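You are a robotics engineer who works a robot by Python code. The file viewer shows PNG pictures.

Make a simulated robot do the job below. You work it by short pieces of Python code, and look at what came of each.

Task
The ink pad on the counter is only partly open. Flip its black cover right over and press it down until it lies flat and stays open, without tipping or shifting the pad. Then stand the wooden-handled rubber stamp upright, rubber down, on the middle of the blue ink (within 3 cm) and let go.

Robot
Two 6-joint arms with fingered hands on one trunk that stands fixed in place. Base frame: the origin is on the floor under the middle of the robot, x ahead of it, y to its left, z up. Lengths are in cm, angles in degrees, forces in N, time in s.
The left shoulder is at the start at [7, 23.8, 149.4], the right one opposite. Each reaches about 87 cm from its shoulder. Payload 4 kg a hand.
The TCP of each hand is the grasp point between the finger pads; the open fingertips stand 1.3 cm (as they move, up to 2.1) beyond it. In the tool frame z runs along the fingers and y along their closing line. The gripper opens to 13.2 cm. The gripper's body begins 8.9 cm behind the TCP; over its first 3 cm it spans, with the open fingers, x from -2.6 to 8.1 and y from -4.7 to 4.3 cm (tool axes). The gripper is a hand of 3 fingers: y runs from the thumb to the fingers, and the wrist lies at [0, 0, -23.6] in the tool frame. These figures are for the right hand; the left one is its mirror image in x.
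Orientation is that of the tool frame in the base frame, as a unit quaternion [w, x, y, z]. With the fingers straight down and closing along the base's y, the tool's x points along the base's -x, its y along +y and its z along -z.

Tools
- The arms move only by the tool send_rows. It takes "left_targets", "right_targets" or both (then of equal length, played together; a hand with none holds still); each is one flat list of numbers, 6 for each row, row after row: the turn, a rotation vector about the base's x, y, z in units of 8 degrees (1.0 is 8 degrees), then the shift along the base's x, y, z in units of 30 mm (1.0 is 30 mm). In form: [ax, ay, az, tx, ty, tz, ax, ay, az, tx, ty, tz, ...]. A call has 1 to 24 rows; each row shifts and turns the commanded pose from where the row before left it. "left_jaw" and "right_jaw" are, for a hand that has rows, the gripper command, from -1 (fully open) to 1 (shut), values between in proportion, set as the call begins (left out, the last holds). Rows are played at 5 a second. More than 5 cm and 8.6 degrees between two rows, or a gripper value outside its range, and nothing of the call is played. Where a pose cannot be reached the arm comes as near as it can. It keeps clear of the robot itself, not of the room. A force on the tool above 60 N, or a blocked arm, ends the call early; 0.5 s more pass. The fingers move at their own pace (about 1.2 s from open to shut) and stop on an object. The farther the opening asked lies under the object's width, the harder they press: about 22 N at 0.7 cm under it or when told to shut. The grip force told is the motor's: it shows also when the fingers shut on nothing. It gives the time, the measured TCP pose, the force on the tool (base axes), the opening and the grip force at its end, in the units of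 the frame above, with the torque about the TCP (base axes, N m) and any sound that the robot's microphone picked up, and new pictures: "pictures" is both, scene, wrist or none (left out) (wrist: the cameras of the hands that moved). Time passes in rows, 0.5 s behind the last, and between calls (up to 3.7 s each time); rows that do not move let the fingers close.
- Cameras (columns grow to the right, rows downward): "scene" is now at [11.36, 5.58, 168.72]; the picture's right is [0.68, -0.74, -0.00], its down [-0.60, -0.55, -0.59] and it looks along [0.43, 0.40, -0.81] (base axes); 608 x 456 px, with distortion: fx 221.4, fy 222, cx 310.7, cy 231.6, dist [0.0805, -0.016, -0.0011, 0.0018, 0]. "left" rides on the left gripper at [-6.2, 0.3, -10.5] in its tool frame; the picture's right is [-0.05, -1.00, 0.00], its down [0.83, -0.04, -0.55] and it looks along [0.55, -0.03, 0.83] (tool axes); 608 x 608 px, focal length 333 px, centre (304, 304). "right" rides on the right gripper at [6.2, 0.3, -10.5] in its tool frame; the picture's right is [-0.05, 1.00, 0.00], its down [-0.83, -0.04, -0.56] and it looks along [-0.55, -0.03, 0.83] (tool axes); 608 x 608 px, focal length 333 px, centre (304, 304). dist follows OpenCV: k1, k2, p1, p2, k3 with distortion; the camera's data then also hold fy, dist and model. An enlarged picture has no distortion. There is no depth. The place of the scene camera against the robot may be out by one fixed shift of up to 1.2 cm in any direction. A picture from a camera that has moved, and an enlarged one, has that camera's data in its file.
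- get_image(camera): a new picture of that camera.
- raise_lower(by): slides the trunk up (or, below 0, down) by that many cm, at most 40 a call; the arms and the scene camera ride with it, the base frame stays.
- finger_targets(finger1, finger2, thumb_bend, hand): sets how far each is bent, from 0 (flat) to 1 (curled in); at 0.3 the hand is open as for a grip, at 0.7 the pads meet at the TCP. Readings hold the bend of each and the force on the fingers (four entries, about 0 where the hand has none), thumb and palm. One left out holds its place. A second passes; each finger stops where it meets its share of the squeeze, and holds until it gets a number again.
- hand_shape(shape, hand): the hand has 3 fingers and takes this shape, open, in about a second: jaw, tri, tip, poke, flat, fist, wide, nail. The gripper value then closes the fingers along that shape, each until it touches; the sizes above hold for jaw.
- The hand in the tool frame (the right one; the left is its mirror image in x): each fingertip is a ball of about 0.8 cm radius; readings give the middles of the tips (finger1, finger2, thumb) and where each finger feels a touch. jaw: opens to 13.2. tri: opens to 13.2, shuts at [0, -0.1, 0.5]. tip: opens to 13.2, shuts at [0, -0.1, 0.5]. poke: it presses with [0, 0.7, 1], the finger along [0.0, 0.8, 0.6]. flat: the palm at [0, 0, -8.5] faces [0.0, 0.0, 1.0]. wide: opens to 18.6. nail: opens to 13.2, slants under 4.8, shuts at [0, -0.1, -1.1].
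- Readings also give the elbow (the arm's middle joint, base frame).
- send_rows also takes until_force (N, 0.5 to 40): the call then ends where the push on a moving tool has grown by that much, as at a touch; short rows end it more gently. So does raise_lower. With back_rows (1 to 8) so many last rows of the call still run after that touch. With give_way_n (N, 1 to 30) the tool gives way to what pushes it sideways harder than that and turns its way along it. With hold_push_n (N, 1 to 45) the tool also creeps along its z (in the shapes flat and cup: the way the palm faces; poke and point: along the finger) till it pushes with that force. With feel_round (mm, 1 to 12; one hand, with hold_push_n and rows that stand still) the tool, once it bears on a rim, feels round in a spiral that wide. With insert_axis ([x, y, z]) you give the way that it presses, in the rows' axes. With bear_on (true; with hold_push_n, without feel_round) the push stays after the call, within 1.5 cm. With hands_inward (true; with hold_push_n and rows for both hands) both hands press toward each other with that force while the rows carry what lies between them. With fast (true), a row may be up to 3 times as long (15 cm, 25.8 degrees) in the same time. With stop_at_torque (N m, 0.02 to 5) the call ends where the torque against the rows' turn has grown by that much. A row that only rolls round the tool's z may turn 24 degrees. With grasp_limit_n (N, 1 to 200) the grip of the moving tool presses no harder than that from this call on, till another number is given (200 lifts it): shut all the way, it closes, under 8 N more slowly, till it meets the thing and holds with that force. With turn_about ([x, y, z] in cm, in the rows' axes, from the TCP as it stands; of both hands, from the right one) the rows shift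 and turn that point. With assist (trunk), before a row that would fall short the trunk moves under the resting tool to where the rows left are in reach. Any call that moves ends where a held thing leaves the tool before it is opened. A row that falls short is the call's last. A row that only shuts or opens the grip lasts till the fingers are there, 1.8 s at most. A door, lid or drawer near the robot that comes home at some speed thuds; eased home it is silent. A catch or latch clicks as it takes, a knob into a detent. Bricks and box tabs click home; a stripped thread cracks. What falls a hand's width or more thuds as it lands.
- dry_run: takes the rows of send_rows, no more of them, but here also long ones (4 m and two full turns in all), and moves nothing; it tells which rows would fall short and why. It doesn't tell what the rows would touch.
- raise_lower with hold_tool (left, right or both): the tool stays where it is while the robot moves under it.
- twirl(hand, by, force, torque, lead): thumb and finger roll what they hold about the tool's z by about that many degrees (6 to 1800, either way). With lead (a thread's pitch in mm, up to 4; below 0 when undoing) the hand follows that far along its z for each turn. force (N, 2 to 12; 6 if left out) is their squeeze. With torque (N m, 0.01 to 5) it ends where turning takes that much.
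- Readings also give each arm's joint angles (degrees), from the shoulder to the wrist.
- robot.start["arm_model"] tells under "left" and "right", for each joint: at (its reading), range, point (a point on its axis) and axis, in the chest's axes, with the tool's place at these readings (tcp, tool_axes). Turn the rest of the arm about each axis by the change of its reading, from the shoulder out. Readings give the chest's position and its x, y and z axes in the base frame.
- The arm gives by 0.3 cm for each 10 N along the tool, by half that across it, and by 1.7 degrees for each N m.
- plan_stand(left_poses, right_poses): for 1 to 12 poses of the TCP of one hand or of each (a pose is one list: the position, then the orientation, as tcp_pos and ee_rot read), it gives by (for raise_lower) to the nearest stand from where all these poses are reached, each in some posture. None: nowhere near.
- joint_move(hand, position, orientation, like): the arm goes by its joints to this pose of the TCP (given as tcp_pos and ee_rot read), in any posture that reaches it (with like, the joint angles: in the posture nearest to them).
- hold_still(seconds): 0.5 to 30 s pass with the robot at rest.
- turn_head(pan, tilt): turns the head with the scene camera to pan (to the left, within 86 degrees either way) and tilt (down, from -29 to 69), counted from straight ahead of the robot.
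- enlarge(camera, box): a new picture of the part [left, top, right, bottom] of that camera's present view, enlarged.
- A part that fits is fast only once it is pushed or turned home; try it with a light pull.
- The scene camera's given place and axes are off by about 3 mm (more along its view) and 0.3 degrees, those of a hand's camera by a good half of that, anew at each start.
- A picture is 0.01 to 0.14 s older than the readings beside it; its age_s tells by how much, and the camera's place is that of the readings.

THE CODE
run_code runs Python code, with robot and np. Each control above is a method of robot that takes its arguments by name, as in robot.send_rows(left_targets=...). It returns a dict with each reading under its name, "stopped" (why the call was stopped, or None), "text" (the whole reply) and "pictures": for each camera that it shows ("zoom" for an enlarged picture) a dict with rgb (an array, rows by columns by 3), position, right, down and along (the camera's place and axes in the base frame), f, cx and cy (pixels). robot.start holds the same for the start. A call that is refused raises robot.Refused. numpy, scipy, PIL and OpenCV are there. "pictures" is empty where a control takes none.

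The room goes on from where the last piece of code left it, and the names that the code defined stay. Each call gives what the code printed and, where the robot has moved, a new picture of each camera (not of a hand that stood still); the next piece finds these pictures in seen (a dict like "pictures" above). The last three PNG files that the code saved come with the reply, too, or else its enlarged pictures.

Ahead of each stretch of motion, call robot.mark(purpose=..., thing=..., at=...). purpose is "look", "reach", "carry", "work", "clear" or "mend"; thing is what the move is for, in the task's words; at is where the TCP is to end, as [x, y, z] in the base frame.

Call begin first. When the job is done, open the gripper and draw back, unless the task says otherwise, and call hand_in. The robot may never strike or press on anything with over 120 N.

Request:
begin()

```text
The code runs in /workdir/runs/start0.
clock: 0.0
left_tcp_pos: [32.74, 36.32, 114.21]
left_ee_rot: [-0.002, 0.0, 1.0, 0.0]
left_force: [0.1, 0.2, -0.5]
left_moment: [-0.01, 0.02, 0.0]
left_finger_gap: 13.19
left_finger_force: 0.0
left_shape: jaw
left_bend: [0.3, 0.3, 0.3]
left_finger forces: [0.0, 0.1, 0.0, 0.0, 0.0, 0.1]
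left_fingertips: [[-1.19, 7.44, 0.54], [1.18, 7.38, 0.51], [0.04, -7.49, 0.43]]
left_joint angles: [-20.7, 82.2, 0.0, 133.6, -110.0, 80.2, -46.1]
left_elbow: [8.4, 55.34, 144.39]
right_tcp_pos: [65.65, -23.66, 116.03]
right_ee_rot: [0.0, 0.0, 1.0, 0.0]
right_force: [0.3, -0.1, 0.0]
right_moment: [0.02, -0.03, 0.0]
right_finger_gap: 13.2
right_finger_force: 0.1
right_shape: jaw
right_bend: [0.3, 0.3, 0.3]
right_finger forces: [0.0, 0.0, 0.0, 0.0, 0.0, 0.0]
right_fingertips: [[1.16, 7.43, 0.58], [-1.18, 7.35, 0.49], [0.0, -7.52, 0.47]]
right_joint angles: [53.2, 0.0, 0.0, 55.3, 0.0, -108.4, -90.0]
right_elbow: [34.48, -23.9, 132.78]
trunk travel left (down, up): [-94.0, 0.0]
chest position: [0.33, 0.2, 149.41]
chest axes: [[1.0, 0.0, -0.0026], [0.0, 1.0, -0.0009], [0.0026, 0.0009, 1.0]]
head pan, tilt: [42.5, 53.9]
at 0 s; pictures: scene, right, left
```

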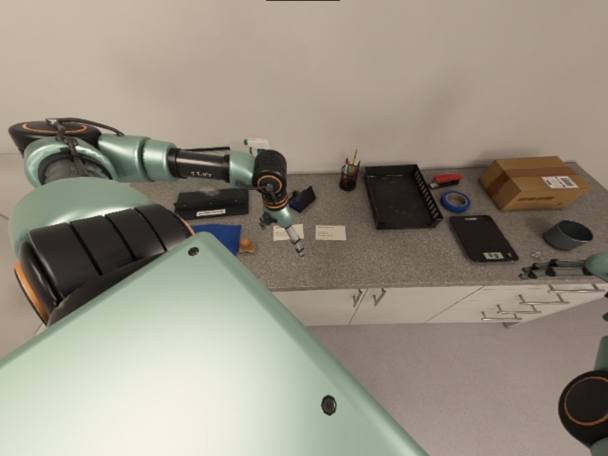

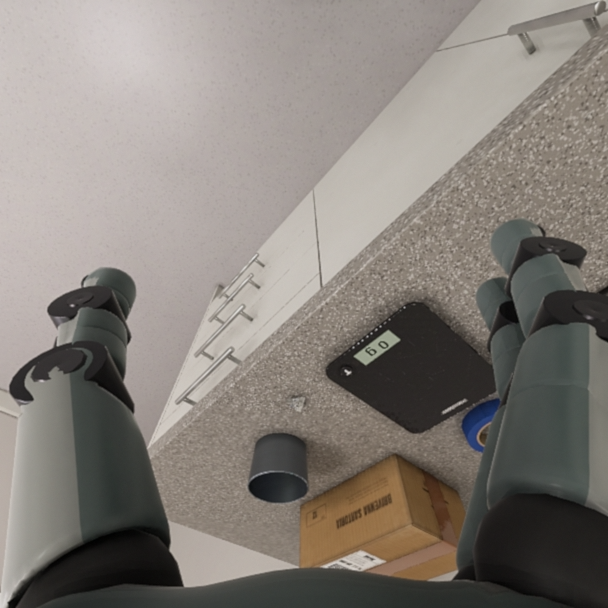

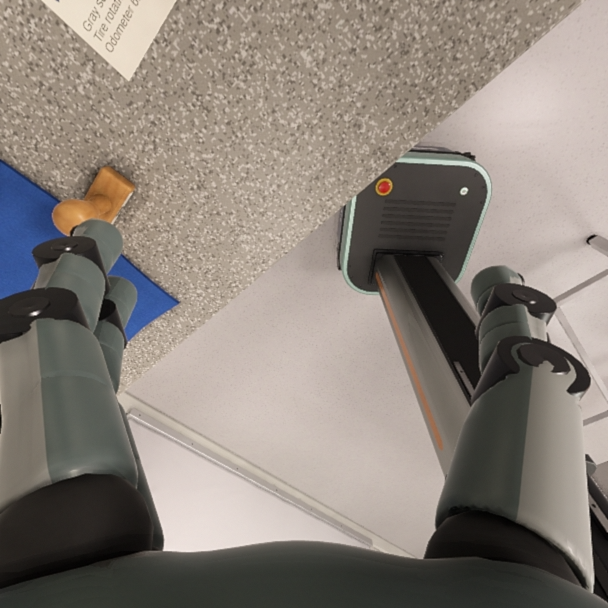

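```python
import pprint
s=robot.start
print({k:v for k,v in s.items() if k not in('pictures','text')})
for k,p in s['pictures'].items():
    print(k,{a:b for a,b in p.items() if a!='rgb'})
from PIL import Image
def sv(p,name):
    Image.fromarray(np.asarray(p['rgb']).astype(np.uint8)).save(name)
r=robot.enlarge(camera='scene',box=[230,150,370,270]); z1=r['pictures']['zoom']; sv(z1,'z1.png')
print({a:b for a,b in z1.items() if a!='rgb'}, z1['rgb'].shape)
r=robot.enlarge(camera='scene',box=[270,170,330,225]); z2=r['pictures']['zoom']; sv(z2,'z2.png')
r=robot.enlarge(camera='scene',box=[215,220,275,275]); z3=r['pictures']['zoom']; sv(z3,'z3.png')
```

```text
{'stopped': None, 'clock': 0.0, 'left_tcp_pos': [32.74, 36.32, 114.21], 'left_ee_rot': [-0.002, 0.0, 1.0, 0.0], 'left_force': [0.1, 0.2, -0.5], 'left_moment': [-0.01, 0.02, 0.0], 'left_finger_gap': 13.19, 'left_finger_force': 0.0, 'left_shape': 'jaw', 'left_bend': [0.3, 0.3, 0.3], 'left_finger forces': [0.0, 0.1, 0.0, 0.0, 0.0, 0.1], 'left_fingertips': [[-1.19, 7.44, 0.54], [1.18, 7.38, 0.51], [0.04, -7.49, 0.43]], 'left_joint angles': [-20.7, 82.2, 0.0, 133.6, -110.0, 80.2, -46.1], 'left_elbow': [8.4, 55.34, 144.39], 'right_tcp_pos': [65.65, -23.66, 116.03], 'right_ee_rot': [0.0, 0.0, 1.0, 0.0], 'right_force': [0.3, -0.1, 0.0], 'right_moment': [0.02, -0.03, 0.0], 'right_finger_gap': 13.2, 'right_finger_force': 0.1, 'right_shape': 'jaw', 'right_bend': [0.3, 0.3, 0.3], 'right_finger forces': [0.0, 0.0, 0.0, 0.0, 0.0, 0.0], 'right_fingertips': [[1.16, 7.43, 0.58], [-1.18, 7.35, 0.49], [0.0, -7.52, 0.47]], 'right_joint angles': [53.2, 0.0, 0.0, 55.3, 0.0, -108.4, -90.0], 'right_elbow': [34.48, -23.9, 132.78], 'trunk travel left (down, up)': [-94.0, 0.0], 'chest position': [0.33, 0.2, 149.41], 'chest axes': [[1.0, 0.0, -0.0026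], [0.0, 1.0, -0.0009], [0.0026, 0.0009, 1.0]], 'head pan, tilt': [42.5, 53.9], 'arm_model': {'left': {'at': [-20.73, 82.23, 0.0, 133.59, -109.97, 80.23, -46.11], 'range': [[-66.0, 170.0], [-23.0, 147.0], [0.0, 0.0], [2.0, 144.0], [-164.0, 164.0], [-115.0, 115.0], [-172.0, 172.0]], 'point': [[6.61, 16.65, 0.08], [6.61, 23.63, 0.08], [6.16, 33.16, -1.13], [7.89, 55.39, -5.0], [16.9, 50.65, -7.69], [32.14, 36.0, -11.29], [32.17, 36.0, -16.79]], 'axis': [[0.0, -1.0, -0.0009], [0.9362, 0.0003, -0.3515], [0.0, 0.0, 0.0], [-0.3483, -0.1344, -0.9277], [-0.7109, 0.6829, 0.1679], [0.6932, 0.7207, 0.0034], [-0.0037, -0.0012, 1.0]], 'slides': [False, False, False, False, False, False, False], 'tcp': [32.23, 36.02, -34.93], 'tool_axes': [[-1.0, 0.0, -0.0037], [0.0, 1.0, 0.0012], [0.0037, 0.0012, -1.0]]}, 'right': {'at': [53.23, 0.01, 0.0, 55.29, 0.0, -108.43, -89.99], 'range': [[-66.0, 170.0], [-23.0, 147.0], [0.0, 0.0], [2.0, 144.0], [-164.0, 164.0], [-115.0, 115.0], [-172.0, 172.0]], 'point': [[6.61, -16.93, 0.05], [6.61, -23.91, 0.04], [14.33, -23.9, -5.7], [34.13, -23.89, -16.68], [44.65, -23.9, -16.28], [64.97, -23.9, -9.42], [64.99, -23.9, -14.92]], 'axis': [[0.0, -1.0, -0.0009], [-0.5965, 0.0008, -0.8026], [0.0, 0.0, 0.0], [-0.0001, -1.0, -0.0009], [0.9474, -0.0003, 0.3201], [0.0, -1.0, -0.0009], [0.0041, 0.0009, -1.0]], 'slides': [False, False, False, False, False, False, False], 'tcp': [65.07, -23.88, -33.05], 'tool_axes': [[-1.0, 0.0002, -0.0041], [0.0002, 1.0, 0.0009], [0.0041, 0.0009, -1.0]]}}}
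scene {'position': array([ 11.36,   5.58, 168.72]), 'right': array([ 0.6755, -0.7374, -0.0011]), 'down': array([-0.5974, -0.5465, -0.5869]), 'along': array([ 0.4322,  0.3971, -0.8096]), 'f': 221.4, 'cx': 310.7, 'cy': 231.6, 'fy': 222.0, 'dist': array([ 0.0805, -0.016 , -0.0011,  0.0018,  0.    ]), 'model': 'radial', 'age_s': 0.028}
right {'position': array([ 59.49, -23.28, 126.48]), 'right': array([5.090e-02, 9.987e-01, 2.000e-04]), 'down': array([ 0.8309, -0.0424,  0.5547]), 'along': array([ 0.554 , -0.0281, -0.832 ]), 'f': 333.2, 'cx': 304.0, 'cy': 304.0, 'age_s': 0.031}
left {'position': array([ 38.97,  36.58, 124.66]), 'right': array([ 5.190e-02, -9.986e-01,  2.000e-04]), 'down': array([-0.8294, -0.0431,  0.557 ]), 'along': array([-0.5564, -0.029 , -0.8305]), 'f': 333.2, 'cx': 304.0, 'cy': 304.0, 'age_s': 0.031}
{'position': array([ 11.36,   5.58, 168.72]), 'right': array([ 0.6755, -0.7374, -0.0011]), 'down': array([-0.5974, -0.5465, -0.5869]), 'along': array([ 0.4322,  0.3971, -0.8096]), 'f': 848.1, 'cx': 344.4, 'cy': 308.0, 'age_s': 0.028} (454, 608, 3)
at 0 s; pictures: z1.png, z2.png, z3.png
```

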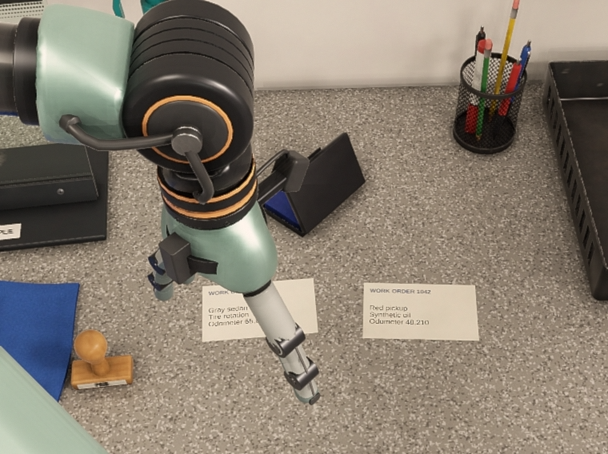

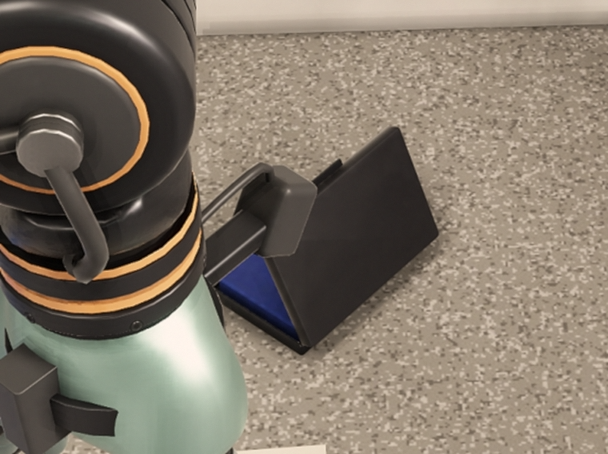

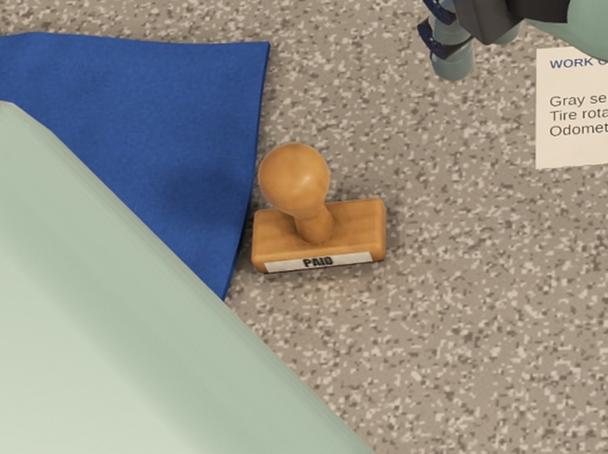

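```python
import cv2
from scipy.spatial.transform import Rotation as R
np.set_printoptions(precision=2,suppress=True)
def ray(p,u,v):
    if 'dist' in p and p.get('dist') is not None:
        K=np.array([[p['f'],0,p['cx']],[0,p.get('fy',p['f']),p['cy']],[0,0,1]])
        x,y=cv2.undistortPoints(np.array([[[u,v]]],float),K,np.array(p['dist'],float))[0,0]
    else:
        x=(u-p['cx'])/p['f']; y=(v-p['cy'])/p.get('fy',p['f'])
    d=x*np.array(p['right'])+y*np.array(p['down'])+np.array(p['along'])
    return np.array(p['position'],float),d/np.linalg.norm(d)
def onz(p,u,v,z):
    o,d=ray(p,u,v); return o+d*(z-o[2])/d[2]
def tri(*obs):
    A=np.zeros((3,3));b=np.zeros(3);rs=[]
    for p,u,v in obs:
        o,d=ray(p,u,v);M=np.eye(3)-np.outer(d,d);A+=M;b+=M@o;rs.append((o,M))
    X=np.linalg.solve(A,b)
    return X,[round(float(np.linalg.norm(M@(X-o))),2) for o,M in rs]
def proj(p,X):
    d=np.array(X,float)-p['position']
    x=d@p['right'];y=d@p['down'];z=d@p['along']
    if 'dist' in p and p.get('dist') is not None:
        K=np.array([[p['f'],0,p['cx']],[0,p.get('fy',p['f']),p['cy']],[0,0,1]])
        return cv2.projectPoints(np.array([[x,y,z]]),np.zeros(3),np.zeros(3),K,np.array(p['dist'],float))[0][0,0]
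    return np.array([p['cx']+p['f']*x/z,p['cy']+p.get('fy',p['f'])*y/z])
L0=s['pictures']['left'];S0=s['pictures']['scene']
r=robot.enlarge(camera='left',box=[20,130,180,290]); z4=r['pictures']['zoom']; sv(z4,'z4.png')
print('paper corner',tri((L0,129,80),(z1,202,341)))
print('cloth corner',tri((L0,179,302),(z1,79,283)))
print('ball',tri((L0,75,217),(z3,294,179)))
r=robot.enlarge(camera='scene',box=[160,120,400,300]); z5=r['pictures']['zoom']; sv(z5,'z5.png')
```

```text
paper corner (array([38.18, 50.49, 93.39]), [0.3, 0.3])
cloth corner (array([ 28.58,  45.32, 113.63]), [4.15, 4.15])
ball (array([28.54, 55.44, 97.8 ]), [0.38, 0.38])
at 0 s; pictures: z4.png, z5.png
```

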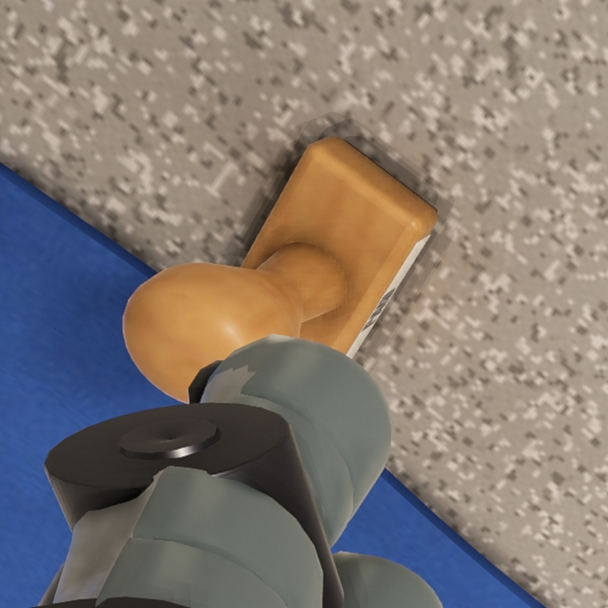

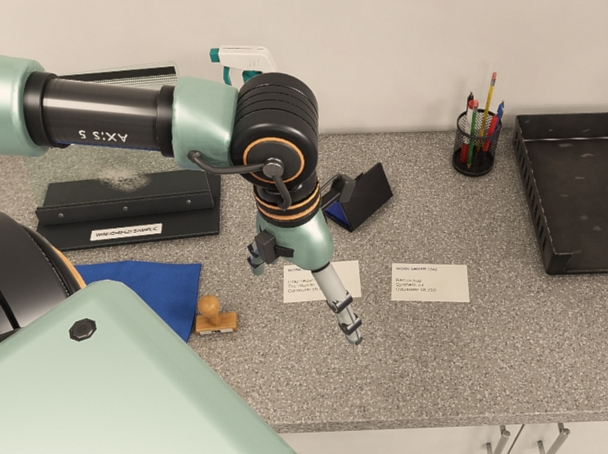

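```python
r=robot.enlarge(camera='left',box=[40,0,200,120]); a1=r['pictures']['zoom']; sv(a1,'a1.png')
r=robot.enlarge(camera='scene',box=[265,215,315,255]); a2=r['pictures']['zoom']; sv(a2,'a2.png')
r=robot.enlarge(camera='scene',box=[440,200,600,290]); a3=r['pictures']['zoom']; sv(a3,'a3.png')
```

```text
at 0 s; pictures: a1.png, a2.png, a3.png
```

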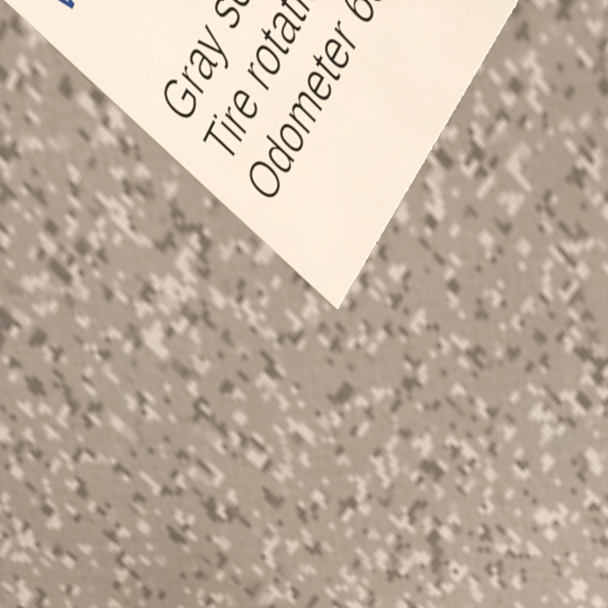

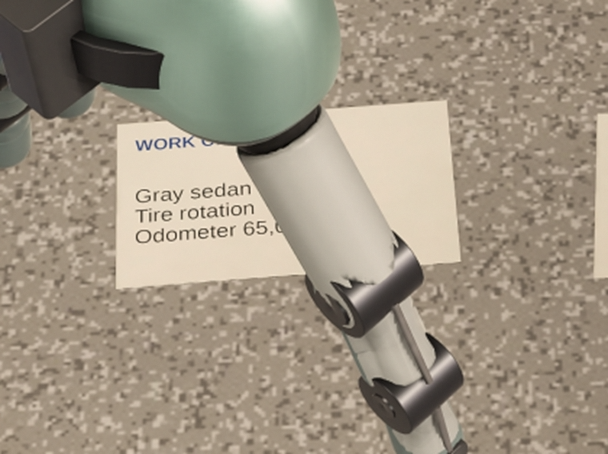

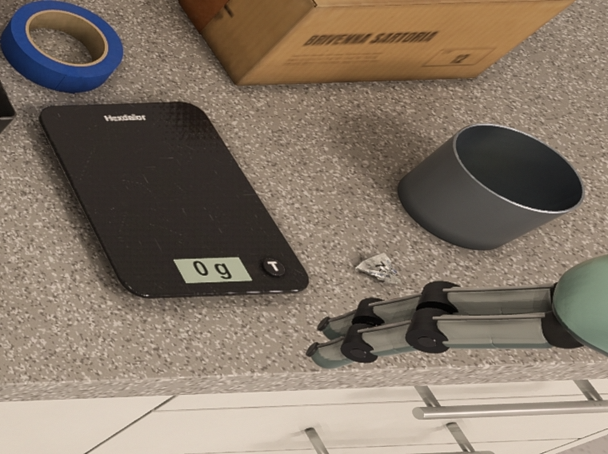

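```python
R0=s['pictures']['right']
print('paper',tri((a1,338,308),(a2,116,289)))
print('O',tri((a1,264,180),(a2,142,238)))
print('G',tri((a1,181,101),(a2,142,196)))
print('T button',tri((R0,346,371),(a3,273,267)))
print('display corner',tri((R0,389,330),(a3,185,283)))
print('box corner',tri((R0,396,454),(a3,239,85)))
print('crumple',tri((R0,298,404),(a3,378,267)))
for Z in (91,92,93):
    print(Z)
    for n,(u,v) in dict(hn=(304,350),hf=(439,234),bl=(219,297),topfar=(396,127),bfar=(340,160)).items():
        print(n,onz(z2,u,v,Z+0.5))
    print('edge',onz(S0,300,288,Z),onz(S0,500,284,Z),'wall',onz(z1,300,88,Z),onz(z1,540,80,Z))
# fingertip check
Rl=R.from_quat([0,1,0,-0.002])
for t in s['left_fingertips']:
    X=np.array(s['left_tcp_pos'])+Rl.apply(t); print(X,proj(z1,X),proj(L0,X))
```

```text
paper (array([38.13, 50.49, 93.33]), [0.25, 0.25])
O (array([40.17, 51.33, 93.55]), [0.24, 0.24])
G (array([41.27, 52.42, 93.97]), [0.28, 0.28])
T button (array([ 93.25, -19.13,  93.29]), [0.17, 0.17])
display corner (array([ 86.17, -13.85,  93.37]), [0.13, 0.13])
box corner (array([115.04,  -9.91,  92.5 ]), [0.3, 0.3])
crumple (array([100.16, -26.26,  92.9 ]), [0.12, 0.12])
91
hn [57.25 54.37 91.5 ]
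hf [68.87 54.76 91.5 ]
bl [56.84 60.64 91.5 ]
topfar [73.82 62.67 91.5 ]
bfar [69.45 63.21 91.5 ]
edge [31.52 29.46 91.  ] [ 81.12 -21.19  91.  ] wall [76.61 73.86 91.  ] [100.58  50.15  91.  ]
92
hn [56.65 53.74 92.5 ]
hf [68.12 54.13 92.5 ]
bl [56.25 59.93 92.5 ]
topfar [73.02 61.93 92.5 ]
bfar [68.7  62.46 92.5 ]
edge [31.26 29.16 92.  ] [ 80.22 -20.84  92.  ] wall [75.77 72.98 92.  ] [99.44 49.58 92.  ]
93
hn [56.06 53.11 93.5 ]
hf [67.38 53.49 93.5 ]
bl [55.66 59.22 93.5 ]
topfar [72.21 61.19 93.5 ]
bfar [67.95 61.71 93.5 ]
edge [31.   28.85 93.  ] [ 79.32 -20.5   93.  ] wall [74.93 72.1  93.  ] [98.29 49.   93.  ]
[ 33.93  43.76 113.67] [187.58 283.15] [ 92.81 240.03]
[ 31.56  43.7  113.7 ] [165.8  300.43] [112.08 297.31]
[ 32.7   28.83 113.78] [308.42 399.51] [497.69 290.3 ]
at 0 s; pictures: none, as the robot has not moved
```

```python
from scipy.optimize import least_squares
AM=s['arm_model']['left']
def fk(q,dz=0,full=False):
    Rm=np.eye(3);t=np.zeros(3);pts=[]
    for i in range(7):
        p=np.array(AM['point'][i]);a=np.array(AM['axis'][i])
        pts.append(Rm@p+t)
        if np.linalg.norm(a)<.1: continue
        Ri=R.from_rotvec(a/np.linalg.norm(a)*np.radians(q[i]-AM['at'][i])).as_matrix()
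        t=t+Rm@(p-Ri@p);Rm=Rm@Ri
    C=np.array(s['chest axes']).T;c=np.array(s['chest position'])+[0,0,dz]
    P=C@(Rm@np.array(AM['tcp'])+t)+c
    O=C@Rm@np.array(AM['tool_axes']).T
    if full: return P,O,[C@p+c for p in pts]
    return P,O
def ik(P,O,dz=0,q0=None):
    q0=np.array(AM['at'] if q0 is None else q0,float);idx=[0,1,3,4,5,6]
    lo=np.array([AM['range'][i][0] for i in idx]);hi=np.array([AM['range'][i][1] for i in idx])
    def f(x):
        q=q0.copy();q[idx]=x;p,o=fk(q,dz)
        return np.r_[p-P,20*R.from_matrix(o@O.T).as_rotvec()]
    r=least_squares(f,np.clip(q0[idx],lo+.1,hi-.1),bounds=(lo,hi));q=q0.copy();q[idx]=r.x
    return q,np.linalg.norm(r.fun)
Rd=np.array([[-1,0,0],[0,1,0],[0,0,-1.]])
def ori(tilt=0,yaw=0,roll=0):
    # tilt: fingers lean to +x ; roll: about base x ; then yaw
    return (R.from_euler('z',yaw,degrees=True)*R.from_euler('x',roll,degrees=True)*R.from_euler('y',-tilt,degrees=True)).as_matrix()@Rd
print(fk(AM['at']))
for dz in (0,-10,-15,-20):
  for tilt in (20,30,40):
    for P in ([62,55,97],[62,44,94]):
        q,e=ik(np.array(P),ori(tilt),dz); print(dz,tilt,P,q.round(0),round(e,2),fk(q,dz,True)[2][3])
for n,(u,v) in dict(c1=(363,285),c2=(474,285),c3=(480,340),c4=(363,338),p1=(316,279),punch1=(107,240),punch2=(109,150),cup=(485,140)).items(): print(n,onz(z1,u,v,92))
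print('spray',onz(z5,240,60,115),onz(z5,240,60,110))
```

```text
(array([ 32.47,  36.19, 114.36]), array([[-1.,  0.,  0.],
       [-0.,  1.,  0.],
       [-0.,  0., -1.]]))
0 20 [62, 55, 97] [  51.   29.    0.   11. -147.   50. -129.] 0.07 [ 30.58  39.5  134.22]
0 20 [62, 44, 94] [  31.   21.    0.   45. -156.   59. -107.] 0.0 [ 24.82  35.31 125.27]
0 30 [62, 55, 97] [  32.   32.    0.   37. -136.   49. -124.] 0.0 [ 23.88  40.78 127.96]
0 30 [62, 44, 94] [  22.   23.    0.   55. -150.   50. -107.] 0.0 [ 20.73  36.13 123.09]
0 40 [62, 55, 97] [  23.   33.    0.   44. -124.   39. -128.] 0.0 [ 20.36  41.44 126.08]
0 40 [62, 44, 94] [  15.   23.    0.   59. -144.   38. -109.] 0.0 [ 17.6   36.57 121.88]
-10 20 [62, 55, 97] [  36.   35.    0.   51. -145.   74. -112.] 0.0 [ 24.9   42.31 120.16]
-10 20 [62, 44, 94] [  27.   26.    0.   68. -154.   77. -100.] 0.0 [ 22.89  37.64 115.14]
-10 30 [62, 55, 97] [  26.   39.    0.   62. -136.   64. -109.] 0.0 [ 20.49  43.96 118.3 ]
-10 30 [62, 44, 94] [  19.   28.    0.   76. -150.   66.  -97.] 0.0 [ 18.91  38.98 113.69]
-10 40 [62, 55, 97] [  17.   42.    0.   68. -128.   51. -109.] 0.0 [ 16.77  45.18 117.46]
-10 40 [62, 44, 94] [  11.   30.    0.   81. -147.   53.  -96.] 0.0 [ 15.39  39.92 112.89]
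-15 20 [62, 55, 97] [  37.   38.    0.   59. -144.   82. -109.] 0.0 [ 24.61  43.4  115.98]
-15 20 [62, 44, 94] [  29.   28.    0.   74. -153.   85.  -97.] 0.0 [ 23.12  38.72 110.94]
-15 30 [62, 55, 97] [  26.   42.    0.   68. -135.   71. -105.] 0.0 [ 20.15  45.36 114.49]
-15 30 [62, 44, 94] [  20.   31.    0.   83. -148.   74.  -94.] 0.0 [ 19.08  40.37 109.65]
-15 40 [62, 55, 97] [  17.   46.    0.   75. -128.   57. -103.] 0.0 [ 16.18  46.93 114.03]
-15 40 [62, 44, 94] [  12.   34.    0.   88. -145.   60.  -91.] 0.0 [ 15.36  41.68 109.02]
-20 20 [62, 55, 97] [  39.   40.    0.   63. -143.   88. -107.] 0.0 [ 24.93  44.25 112.26]
-20 20 [62, 44, 94] [  31.   30.    0.   79. -151.   92.  -95.] 0.0 [ 23.88  39.64 107.11]
-20 30 [62, 55, 97] [  28.   45.    0.   73. -133.   77. -102.] 0.0 [ 20.36  46.51 110.96]
-20 30 [62, 44, 94] [  22.   34.    0.   88. -146.   80.  -91.] 0.0 [ 19.77  41.64 105.9 ]
-20 40 [62, 55, 97] [  18.   50.    0.   80. -126.   62.  -99.] 0.0 [ 16.09  48.48 110.88]
-20 40 [62, 44, 94] [  14.   38.    0.   94. -143.   66.  -88.] 0.0 [ 15.83  43.36 105.46]
c1 [56.13 43.83 92.  ]
c2 [64.67 34.5  92.  ]
c3 [59.1  29.43 92.  ]
c4 [50.71 38.99 92.  ]
p1 [53.15 48.38 92.  ]
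punch1 [40.65 70.73 92.  ]
punch2 [50.38 82.7  92.  ]
cup [84.65 47.96 92.  ]
spray [ 57.34  78.31 115.  ] [ 61.62  85.08 110.  ]
at 0 s; pictures: none, as the robot has not moved
```

```python
state={'r':s}
def pose(r=None):
    r=r or state['r'];w,x,y,z=r['left_ee_rot']
    return np.array(r['left_tcp_pos'],float),R.from_quat([x,y,z,w]).as_matrix()
def rows_from(P0,O0,poses):
    out=[]
    for P,O in poses:
        out+=list(np.degrees(R.from_matrix(O@O0.T).as_rotvec())/8)+list((np.array(P)-P0)/3)
        P0,O0=np.array(P,float),O
    return [float(v) for v in out]
def line(P0,O0,P1,O1,n,ease=True):
    rv=R.from_matrix(O1@O0.T).as_rotvec();o=[]
    for i in range(1,n+1):
        t=i/n
        if ease: t=0.5*t+0.5*(0.5-0.5*np.cos(np.pi*t))
        o.append((P0+(np.array(P1)-P0)*t,R.from_rotvec(rv*t).as_matrix()@O0))
    return o
def show(r):
    print({k:r[k] for k in r if k.startswith('left_') or k in('stopped','clock','chest position') or 'sound' in k})
def go(poses,start=None,**kw):
    P0,O0=start or pose()
    r=robot.send_rows(left_targets=rows_from(P0,O0,poses),**kw);state['r']=r;state['cmd']=poses[-1]
    print('\n'.join(l for l in r['text'].split('\n') if not l.startswith('right_')));return r
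P0,O0=pose();T=np.array([56,54,108.]);O1=ori(30)
ps=line(P0,O0,T,O1,11)
print(robot.dry_run(left_targets=rows_from(P0,O0,ps))['text'])
robot.mark(purpose='reach',thing="ink pad's black cover",at=T.tolist())
r=go(ps)
```

```text
every row is in reach
left fingertips at the last pose, as now bent (base frame): [[57.1, 61.3, 108.3], [55.1, 61.3, 107.1], [56.0, 46.4, 107.8]]
clock: 3.5
left_tcp_pos: [55.85, 53.95, 108.08]
left_ee_rot: [0.258, 0.002, 0.966, -0.002]
left_force: [-0.5, 0.3, 0.2]
left_moment: [0.02, -0.03, 0.0]
left_finger_gap: 13.19
left_finger_force: 0.1
left_shape: jaw
left_bend: [0.3, 0.3, 0.3]
left_finger forces: [0.0, 0.0, 0.0, 0.1, 0.1, 0.0]
left_fingertips: [[-1.19, 7.44, 0.54], [1.18, 7.38, 0.51], [0.04, -7.49, 0.43]]
left_joint angles: [7.2, 50.0, 0.0, 82.2, -127.0, 62.3, -96.9]
left_elbow: [12.48, 48.19, 129.51]
left joints allow a turn about the tool's z of: [70.0, -270.0]
trunk travel left (down, up): [-94.0, 0.0]
chest position: [0.44, 0.12, 149.53]
chest axes: [[1.0, 0.0, -0.0029], [0.0, 1.0, -0.001], [0.0029, 0.001, 1.0]]
head pan, tilt: [42.5, 53.9]
at 3 s; pictures: scene, left
```

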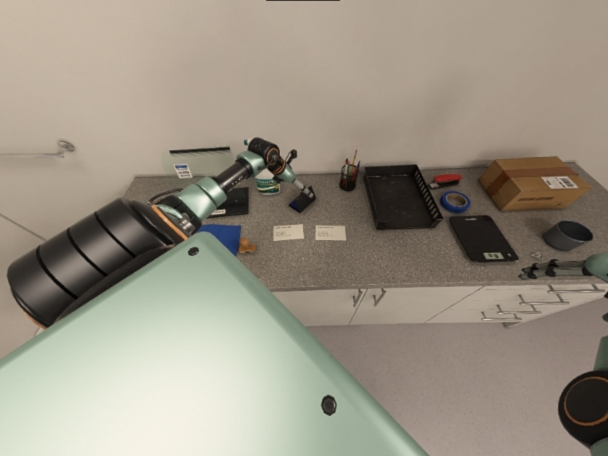

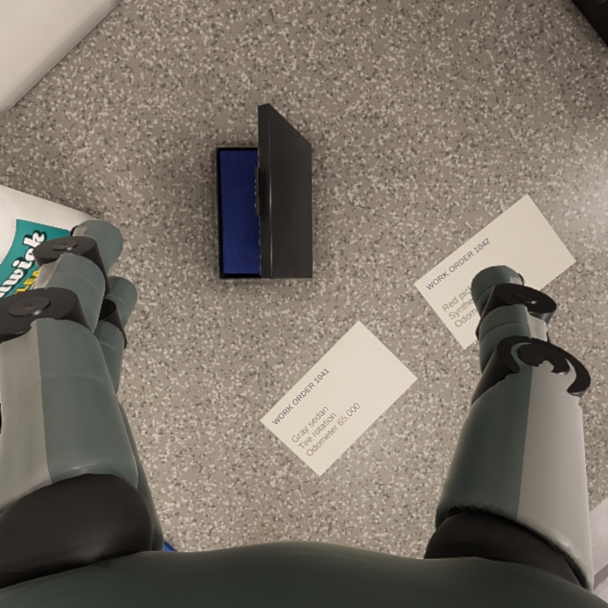

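```python
L1=seen['left'];S1=seen['scene']
r=robot.enlarge(camera='left',box=[165,90,365,290]); b1=r['pictures']['zoom']; sv(b1,'b1.png')
r=robot.enlarge(camera='scene',box=[275,178,330,220]); b2=r['pictures']['zoom']; sv(b2,'b2.png')
r=robot.enlarge(camera='scene',box=[210,130,370,270]); b3=r['pictures']['zoom']; sv(b3,'b3.png')
print('paper corner 2 hand views',tri((a1,338,308),(L1,320,476)), tri((a2,116,289),(L1,320,476)))
```

```text
paper corner 2 hand views (array([38.2 , 51.29, 90.81]), [0.05, 0.05]) (array([38.7, 51.5, 91.8]), [0.18, 0.18])
at 3 s; pictures: b1.png, b2.png, b3.png
```

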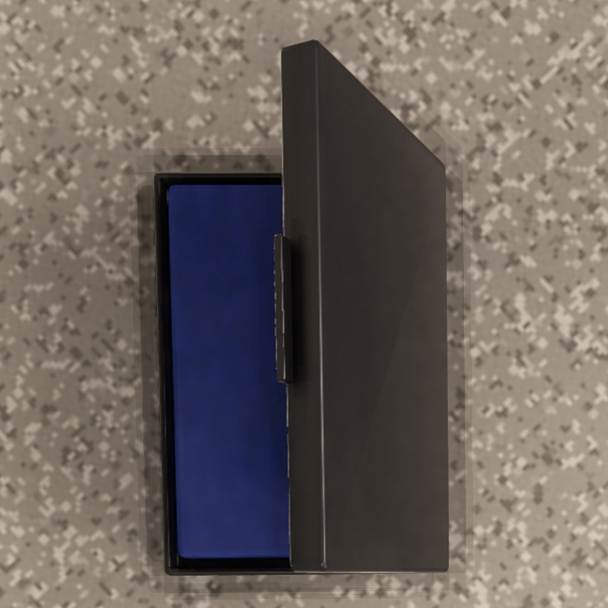

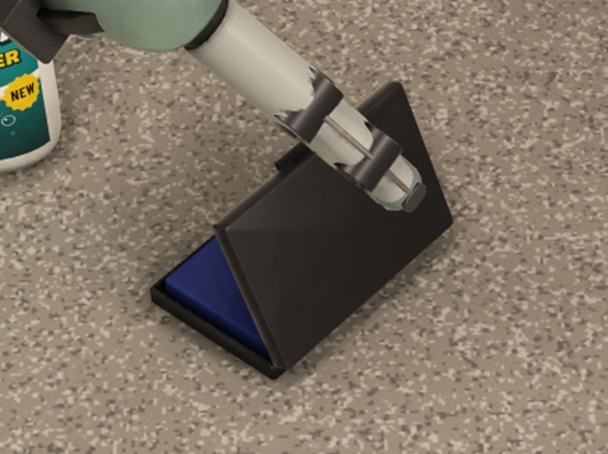

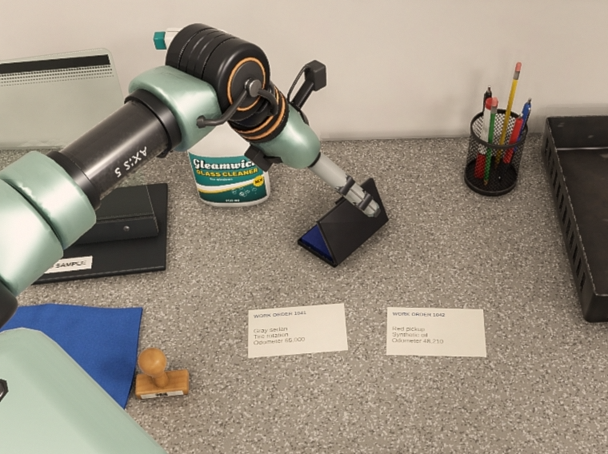

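```python
r=robot.enlarge(camera='left',box=[250,305,430,485]); c1=r['pictures']['zoom']; sv(c1,'c1.png')
r=robot.enlarge(camera='scene',box=[268,215,352,250]); c2=r['pictures']['zoom']; sv(c2,'c2.png')
im=np.asarray(b2['rgb']).astype(float); Image.fromarray((255*(im/255)**0.5).astype(np.uint8)).crop((130,60,480,400)).resize((1050,1020),Image.LANCZOS).save('b2g.png')
```

```text
at 3 s; pictures: c1.png, c2.png, b2g.png
```

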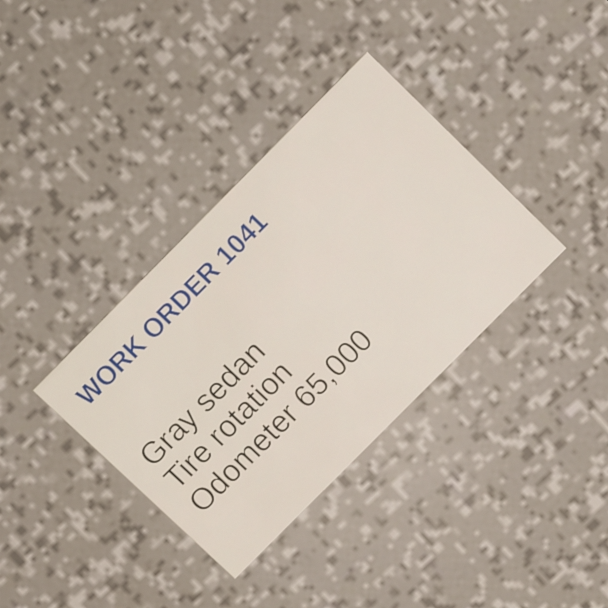

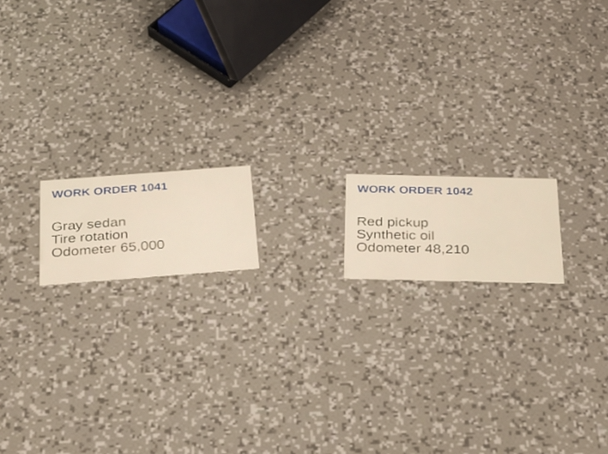

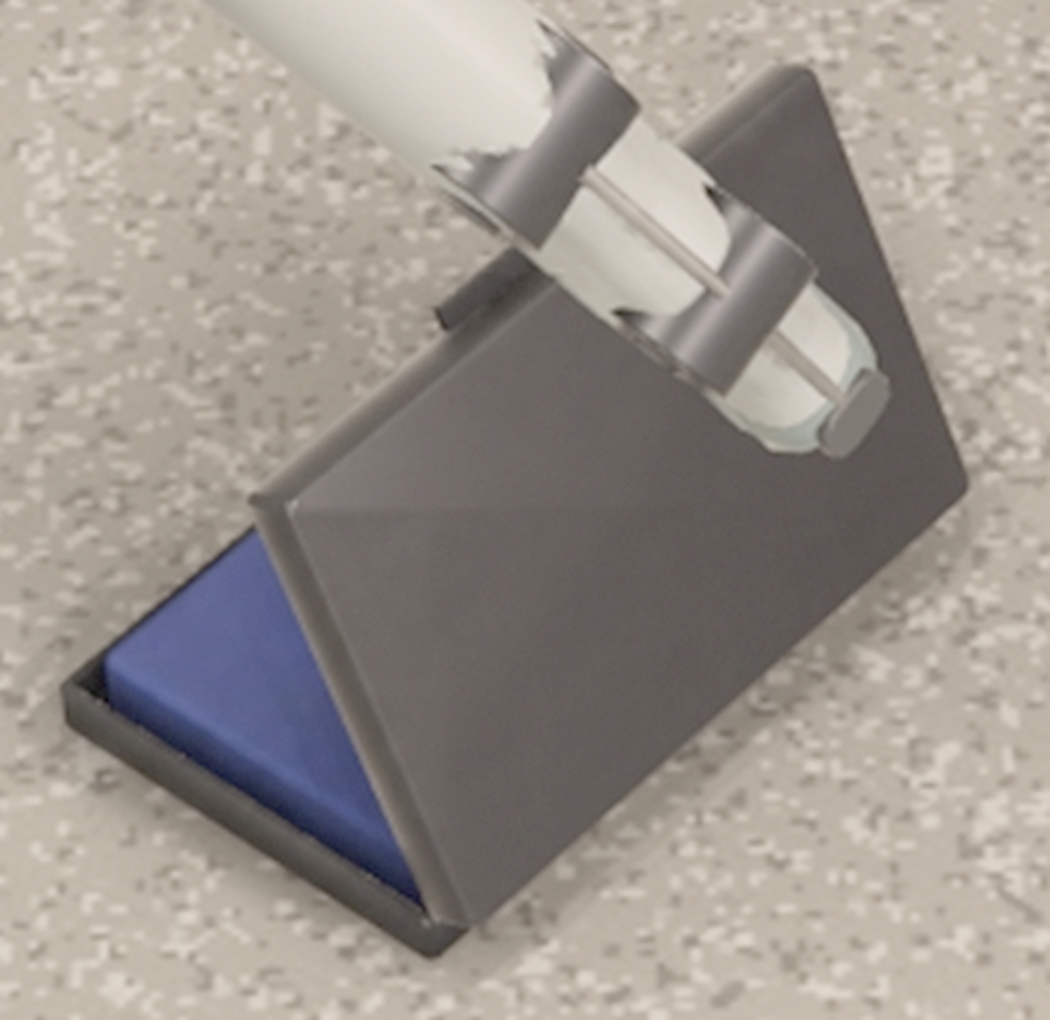

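```python
def sh(p,o):
    q=dict(p);q['position']=np.array(p['position'])+o;return q
print('2 hand views',tri((a1,338,308),(c1,235,578)),tri((a1,264,180),(c1,202,498)),tri((a1,181,101),(c1,153,453)))
g=lambda u,v:(130+u/3,60+v/3)
flat=[[(a1,338,308),(c1,235,578),(c2,39,285)],[(c1,34,390),(c2,40,181)],[(c1,367,52),(c2,250.5,165.5)],[(c1,566,248),(c2,259,268.5)],
 [(L1,414,284),(c2,345,174)],[(L1,528,194),(c2,556.5,179)],[(L1,576,261),(c2,564,283)],[(a1,264,180),(c1,202,498)],[(a1,181,101),(c1,153,453)]]
isS=lambda p:np.linalg.norm(np.array(p['position'])-[11.4,5.6,168.7])<3
def f(x):
    o=x[:3];Z=x[3];res=list(o/1.0*0.05)
    for ob in flat:
        Q=np.array([onz(sh(p,o) if isS(p) else p,u,v,Z)[:2] for p,u,v in ob]);res+=list((Q-Q.mean(0)).ravel())
    return res
rr=least_squares(f,[0,0,0,91]);print(rr.x,np.abs(rr.fun).max());off=rr.x[:3];ZC=rr.x[3]
B=sh(b2,off)
for n,(a,b) in dict(base_near_left=((166,572),g(66,688)),cover_top_near_outer=((325,568),g(295,508)),cover_top_near_inner=((291,570),g(254,498)),cover_top_far_outer=((317,41),g(808,70)),cover_hinge_far_outer=((446,168),g(968,487)),cover_hinge_near_outer=((448,570),g(468,925)),ink_near_left=((179,556),g(106,660)),tab=((278,381),g(438,310))).items():
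    print(n,tri((b1,*a),(B,*b)))
print('base bottom near hinge',onz(B,*g(432,958),ZC),'base bottom near left',onz(B,*g(68,722),ZC))
print('base far left',onz(b1,156,174,ZC+.8),'ink far left',onz(b1,168,185,ZC+1.2))
Pp,Op=pose();print('thumb',proj(b2,Pp+Op@[0.04,-7.49,.43]),proj(B,Pp+Op@[0.04,-7.49,.43]))
print('bottle',onz(sh(b3,off),232,205,ZC),onz(sh(b3,off),270,195,ZC))
```

```text
2 hand views (array([38.18, 51.32, 90.79]), [0.03, 0.03]) (array([40.4 , 52.32, 90.8 ]), [0.05, 0.05]) (array([41.62, 53.69, 90.8 ]), [0.04, 0.04])
[-0.47 -0.47 -0.85 90.78] 0.042434296133101845
base_near_left (array([55.99, 60.62, 91.6 ]), [0.08, 0.08])
cover_top_near_outer (array([56.23, 55.73, 98.44]), [0.09, 0.09])
cover_top_near_inner (array([56.17, 56.47, 98.17]), [0.1, 0.1])
cover_top_far_outer (array([67.05, 56.34, 98.42]), [0.05, 0.05])
cover_hinge_far_outer (array([67.16, 53.34, 92.18]), [0.07, 0.07])
cover_hinge_near_outer (array([56.33, 52.84, 92.22]), [0.0, 0.0])
ink_near_left (array([56.43, 60.17, 92.15]), [0.07, 0.07])
tab (array([60.11, 56.86, 98.49]), [0.1, 0.1])
base bottom near hinge [56.41 53.69 90.78] base bottom near left [56.08 60.65 90.78]
base far left [66.74 61.24 91.58] ink far left [66.32 60.82 91.98]
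thumb [394.81 206.95] [394.04 176.04]
bottle [54.9  73.5  90.78] [60.16 70.88 90.78]
at 3 s; pictures: none, as the robot has not moved
```

```python
yaw=3.2
H=np.array([61.75,53.92,91.62]);ex=np.array([np.cos(np.radians(yaw)),np.sin(np.radians(yaw)),0]);ey=np.array([-ex[1],ex[0],0]);ez=np.array([0,0,1.])
OF=ori(30,yaw,-5)
tip2=np.array([1.18,4.1,1.3])
def tcp_for(yp,zp,xp=-0.5): return H+xp*ex+yp*ey+zp*ez-OF@tip2
T=tcp_for(5.2,4.8);print(T,ik(T,OF))
P0,O0=pose()
ps=line(P0,O0,T,OF,9)
# keep the fingers on the open side of the cover's edge while coming down
ps=[(p+np.array([0.8,0.6,0.8])*np.sin(np.pi*(i+1)/9),o) for i,(p,o) in enumerate(ps)]
arc=[(tcp_for(5.5*np.cos(a),5.5*np.sin(a)),OF) for a in np.radians([80,110,140,178])]
d=robot.dry_run(left_targets=rows_from(P0,O0,ps+arc));print(d['text'])
if 'every row is in reach' in d['text']:
    robot.mark(purpose='reach',thing="ink pad's black cover",at=T.tolist())
    r=go(ps,left_jaw=0.0)
    P,O=pose()
    for t in r['left_fingertips']:
        X=P+O@t-H;print(np.array([X@ex,X@ey,X@ez]))
    b4=robot.enlarge(camera='scene',box=[270,170,335,220])['pictures']['zoom'];sv(b4,'b4.png')
```

```text
[61.55 55.18 98.49] (array([  30.64,   34.03,    0.  ,   40.42, -131.24,   52.71, -119.63]), np.float64(1.8418620622926416e-14))
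every row is in reach
left fingertips at the last pose, as now bent (base frame): [[63.0, 51.9, 93.5], [60.9, 51.7, 92.3], [62.8, 37.0, 94.2]]
clock: 5.8
left_tcp_pos: [61.51, 54.91, 98.6]
left_ee_rot: [0.261, -0.037, 0.964, -0.032]
left_force: [-0.6, -1.2, 0.2]
left_moment: [-0.02, 0.02, -0.04]
left_finger_gap: 6.55
left_finger_force: 0.0
left_shape: jaw
left_bend: [0.5, 0.5, 0.5]
left_finger forces: [0.0, 0.0, 0.0, 0.1, 0.1, 0.1]
left_fingertips: [[-1.17, 4.03, 0.64], [1.2, 4.01, 0.57], [0.02, -4.24, 0.45]]
left_joint angles: [27.9, 34.6, 0.0, 44.8, -131.2, 53.0, -117.3]
left_elbow: [22.18, 41.98, 127.61]
left joints allow a turn about the tool's z of: [50.0, -290.0]
trunk travel left (down, up): [-94.0, 0.0]
chest position: [0.55, 0.07, 149.6]
chest axes: [[1.0, 0.0, -0.0033], [0.0, 1.0, -0.0009], [0.0033, 0.0009, 1.0]]
head pan, tilt: [42.5, 53.9]
[1.15 5.02 6.69]
[-0.93  4.91  5.56]
[ 0.02 -3.26  6.93]
at 6 s; pictures: scene, left, b4.png
```

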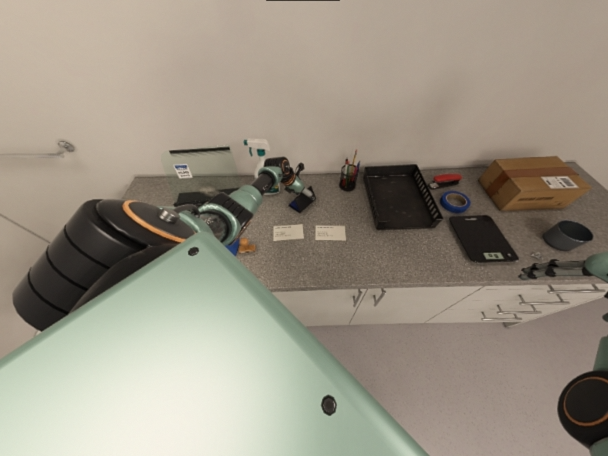

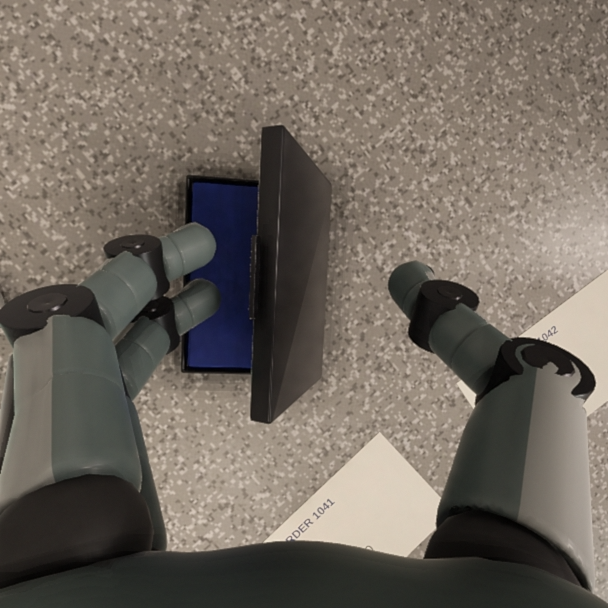

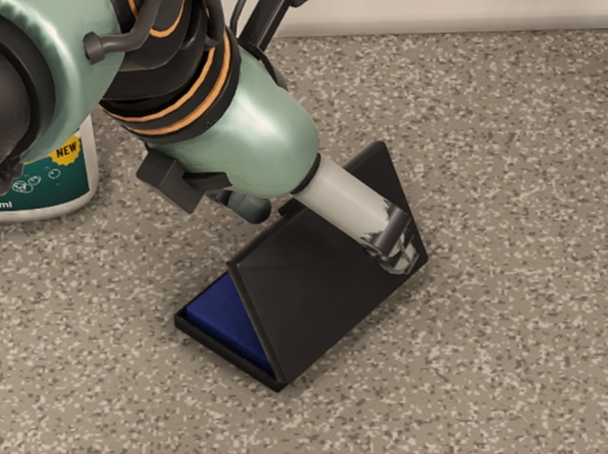

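```python
L2=seen['left']
d1=robot.enlarge(camera='left',box=[105,115,425,435])['pictures']['zoom']
im=np.asarray(d1['rgb']).astype(float)
def pw(x,y,z): return H+x*ex+y*ey+z*ez
def model(al):
    a=np.radians(al);d=np.array([np.cos(a),np.sin(a)]);n=np.array([np.sin(a),-np.cos(a)]);pts=[]
    for x in(-5.4,5.4):
        pts+=[pw(x,0,0),pw(x,7,0)]
        for rr_,ss in((7.05,0),(7.05,-.82),(0,-.82)): pts.append(pw(x,*(rr_*d+ss*n)))
    return pts
def overlay(p,pts,name,gam=0.6):
    im=(255*(np.asarray(p['rgb'])/255.)**gam).astype(np.uint8).copy()
    for X in pts:
        u,v=proj(p,X);cv2.circle(im,(int(round(u)),int(round(v))),3,(255,0,0),-1)
    Image.fromarray(im).save(name)
P,O=pose()
overlay(d1,model(66)+[P+O@t for t in state['r']['left_fingertips']],'d1.png')
for n,(a,b) in dict(base_far_left=((156,174),(187,176)),base_near_left=((166,572),(181,371)),cover_top_near_outer=((325,568),(270,423)),cover_top_far_outer=((317,41),(282,125)),hinge_far=((446,168),(331,183))).items():
    print(n,tri((b1,*a),(L2,*b)))
```

```text
base_far_left (array([67.  , 61.39, 90.88]), [0.01, 0.01])
base_near_left (array([55.94, 60.76, 91.21]), [0.01, 0.01])
cover_top_near_outer (array([56.18, 55.76, 98.28]), [0.06, 0.06])
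cover_top_far_outer (array([67.14, 56.35, 98.26]), [0.06, 0.06])
hinge_far (array([67.48, 53.3 , 91.38]), [0.08, 0.08])
at 6 s; pictures: d1.png
```

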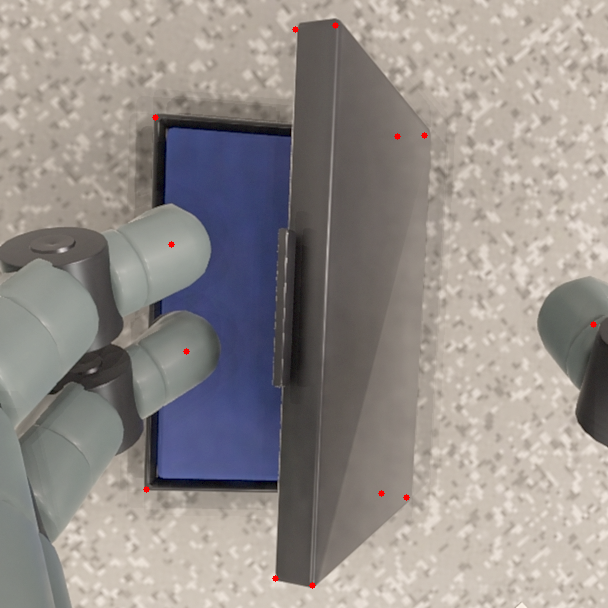

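```python
tip2=np.array(state['r']['left_fingertips'][1])
def rad(phi): return float(np.interp(phi,[60,100,150],[4.9,5.0,5.4]))
pts=[(4.55,5.0),(3.9,4.5),(3.15,4.25)]+[(rad(a)*np.cos(np.radians(a)),rad(a)*np.sin(np.radians(a))) for a in np.arange(60,121,6)]
ps=[(tcp_for(y,z,-0.9),OF) for y,z in pts]
robot.mark(purpose='work',thing="ink pad's black cover",at=ps[-1][0].tolist())
r=go(ps,start=state['cmd'],until_force=3.0)
def tips():
    P,O=pose()
    for t in state['r']['left_fingertips']:
        X=P+O@t-H;print(np.array([X@ex,X@ey,X@ez]))
tips()
b5=robot.enlarge(camera='scene',box=[270,175,335,225])['pictures']['zoom'];overlay(sh(b5,off),model(122),'b5.png')
d2=robot.get_image(camera='left')['pictures']['left'];overlay(d2,model(122),'d2.png')
```

```text
clock: 9.6
left_tcp_pos: [61.97, 47.36, 97.58]
left_ee_rot: [0.261, -0.037, 0.964, -0.032]
left_force: [-0.1, -0.4, 1.1]
left_moment: [-0.02, 0.01, -0.02]
left_finger_gap: 6.56
left_finger_force: 0.1
left_shape: jaw
left_bend: [0.5, 0.5, 0.5]
left_finger forces: [0.1, 0.0, 0.1, 0.0, 0.1, 0.0]
left_fingertips: [[-1.22, 4.1, 0.59], [1.22, 4.11, 0.61], [0.02, -4.24, 0.45]]
left_joint angles: [21.0, 28.8, 0.0, 59.0, -141.3, 54.7, -104.2]
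left_elbow: [19.7, 38.95, 124.27]
left joints allow a turn about the tool's z of: [60.0, -270.0]
trunk travel left (down, up): [-94.0, 0.0]
chest position: [0.54, 0.04, 149.6]
chest axes: [[1.0, 0.0, -0.0033], [0.0, 1.0, -0.0007], [0.0033, 0.0007, 1.0]]
head pan, tilt: [42.5, 53.9]
[ 1.21 -2.47  5.73]
[-0.89 -2.56  4.49]
[  0.06 -10.82   5.91]
at 10 s; pictures: scene, left, b5.png, d2.png
```

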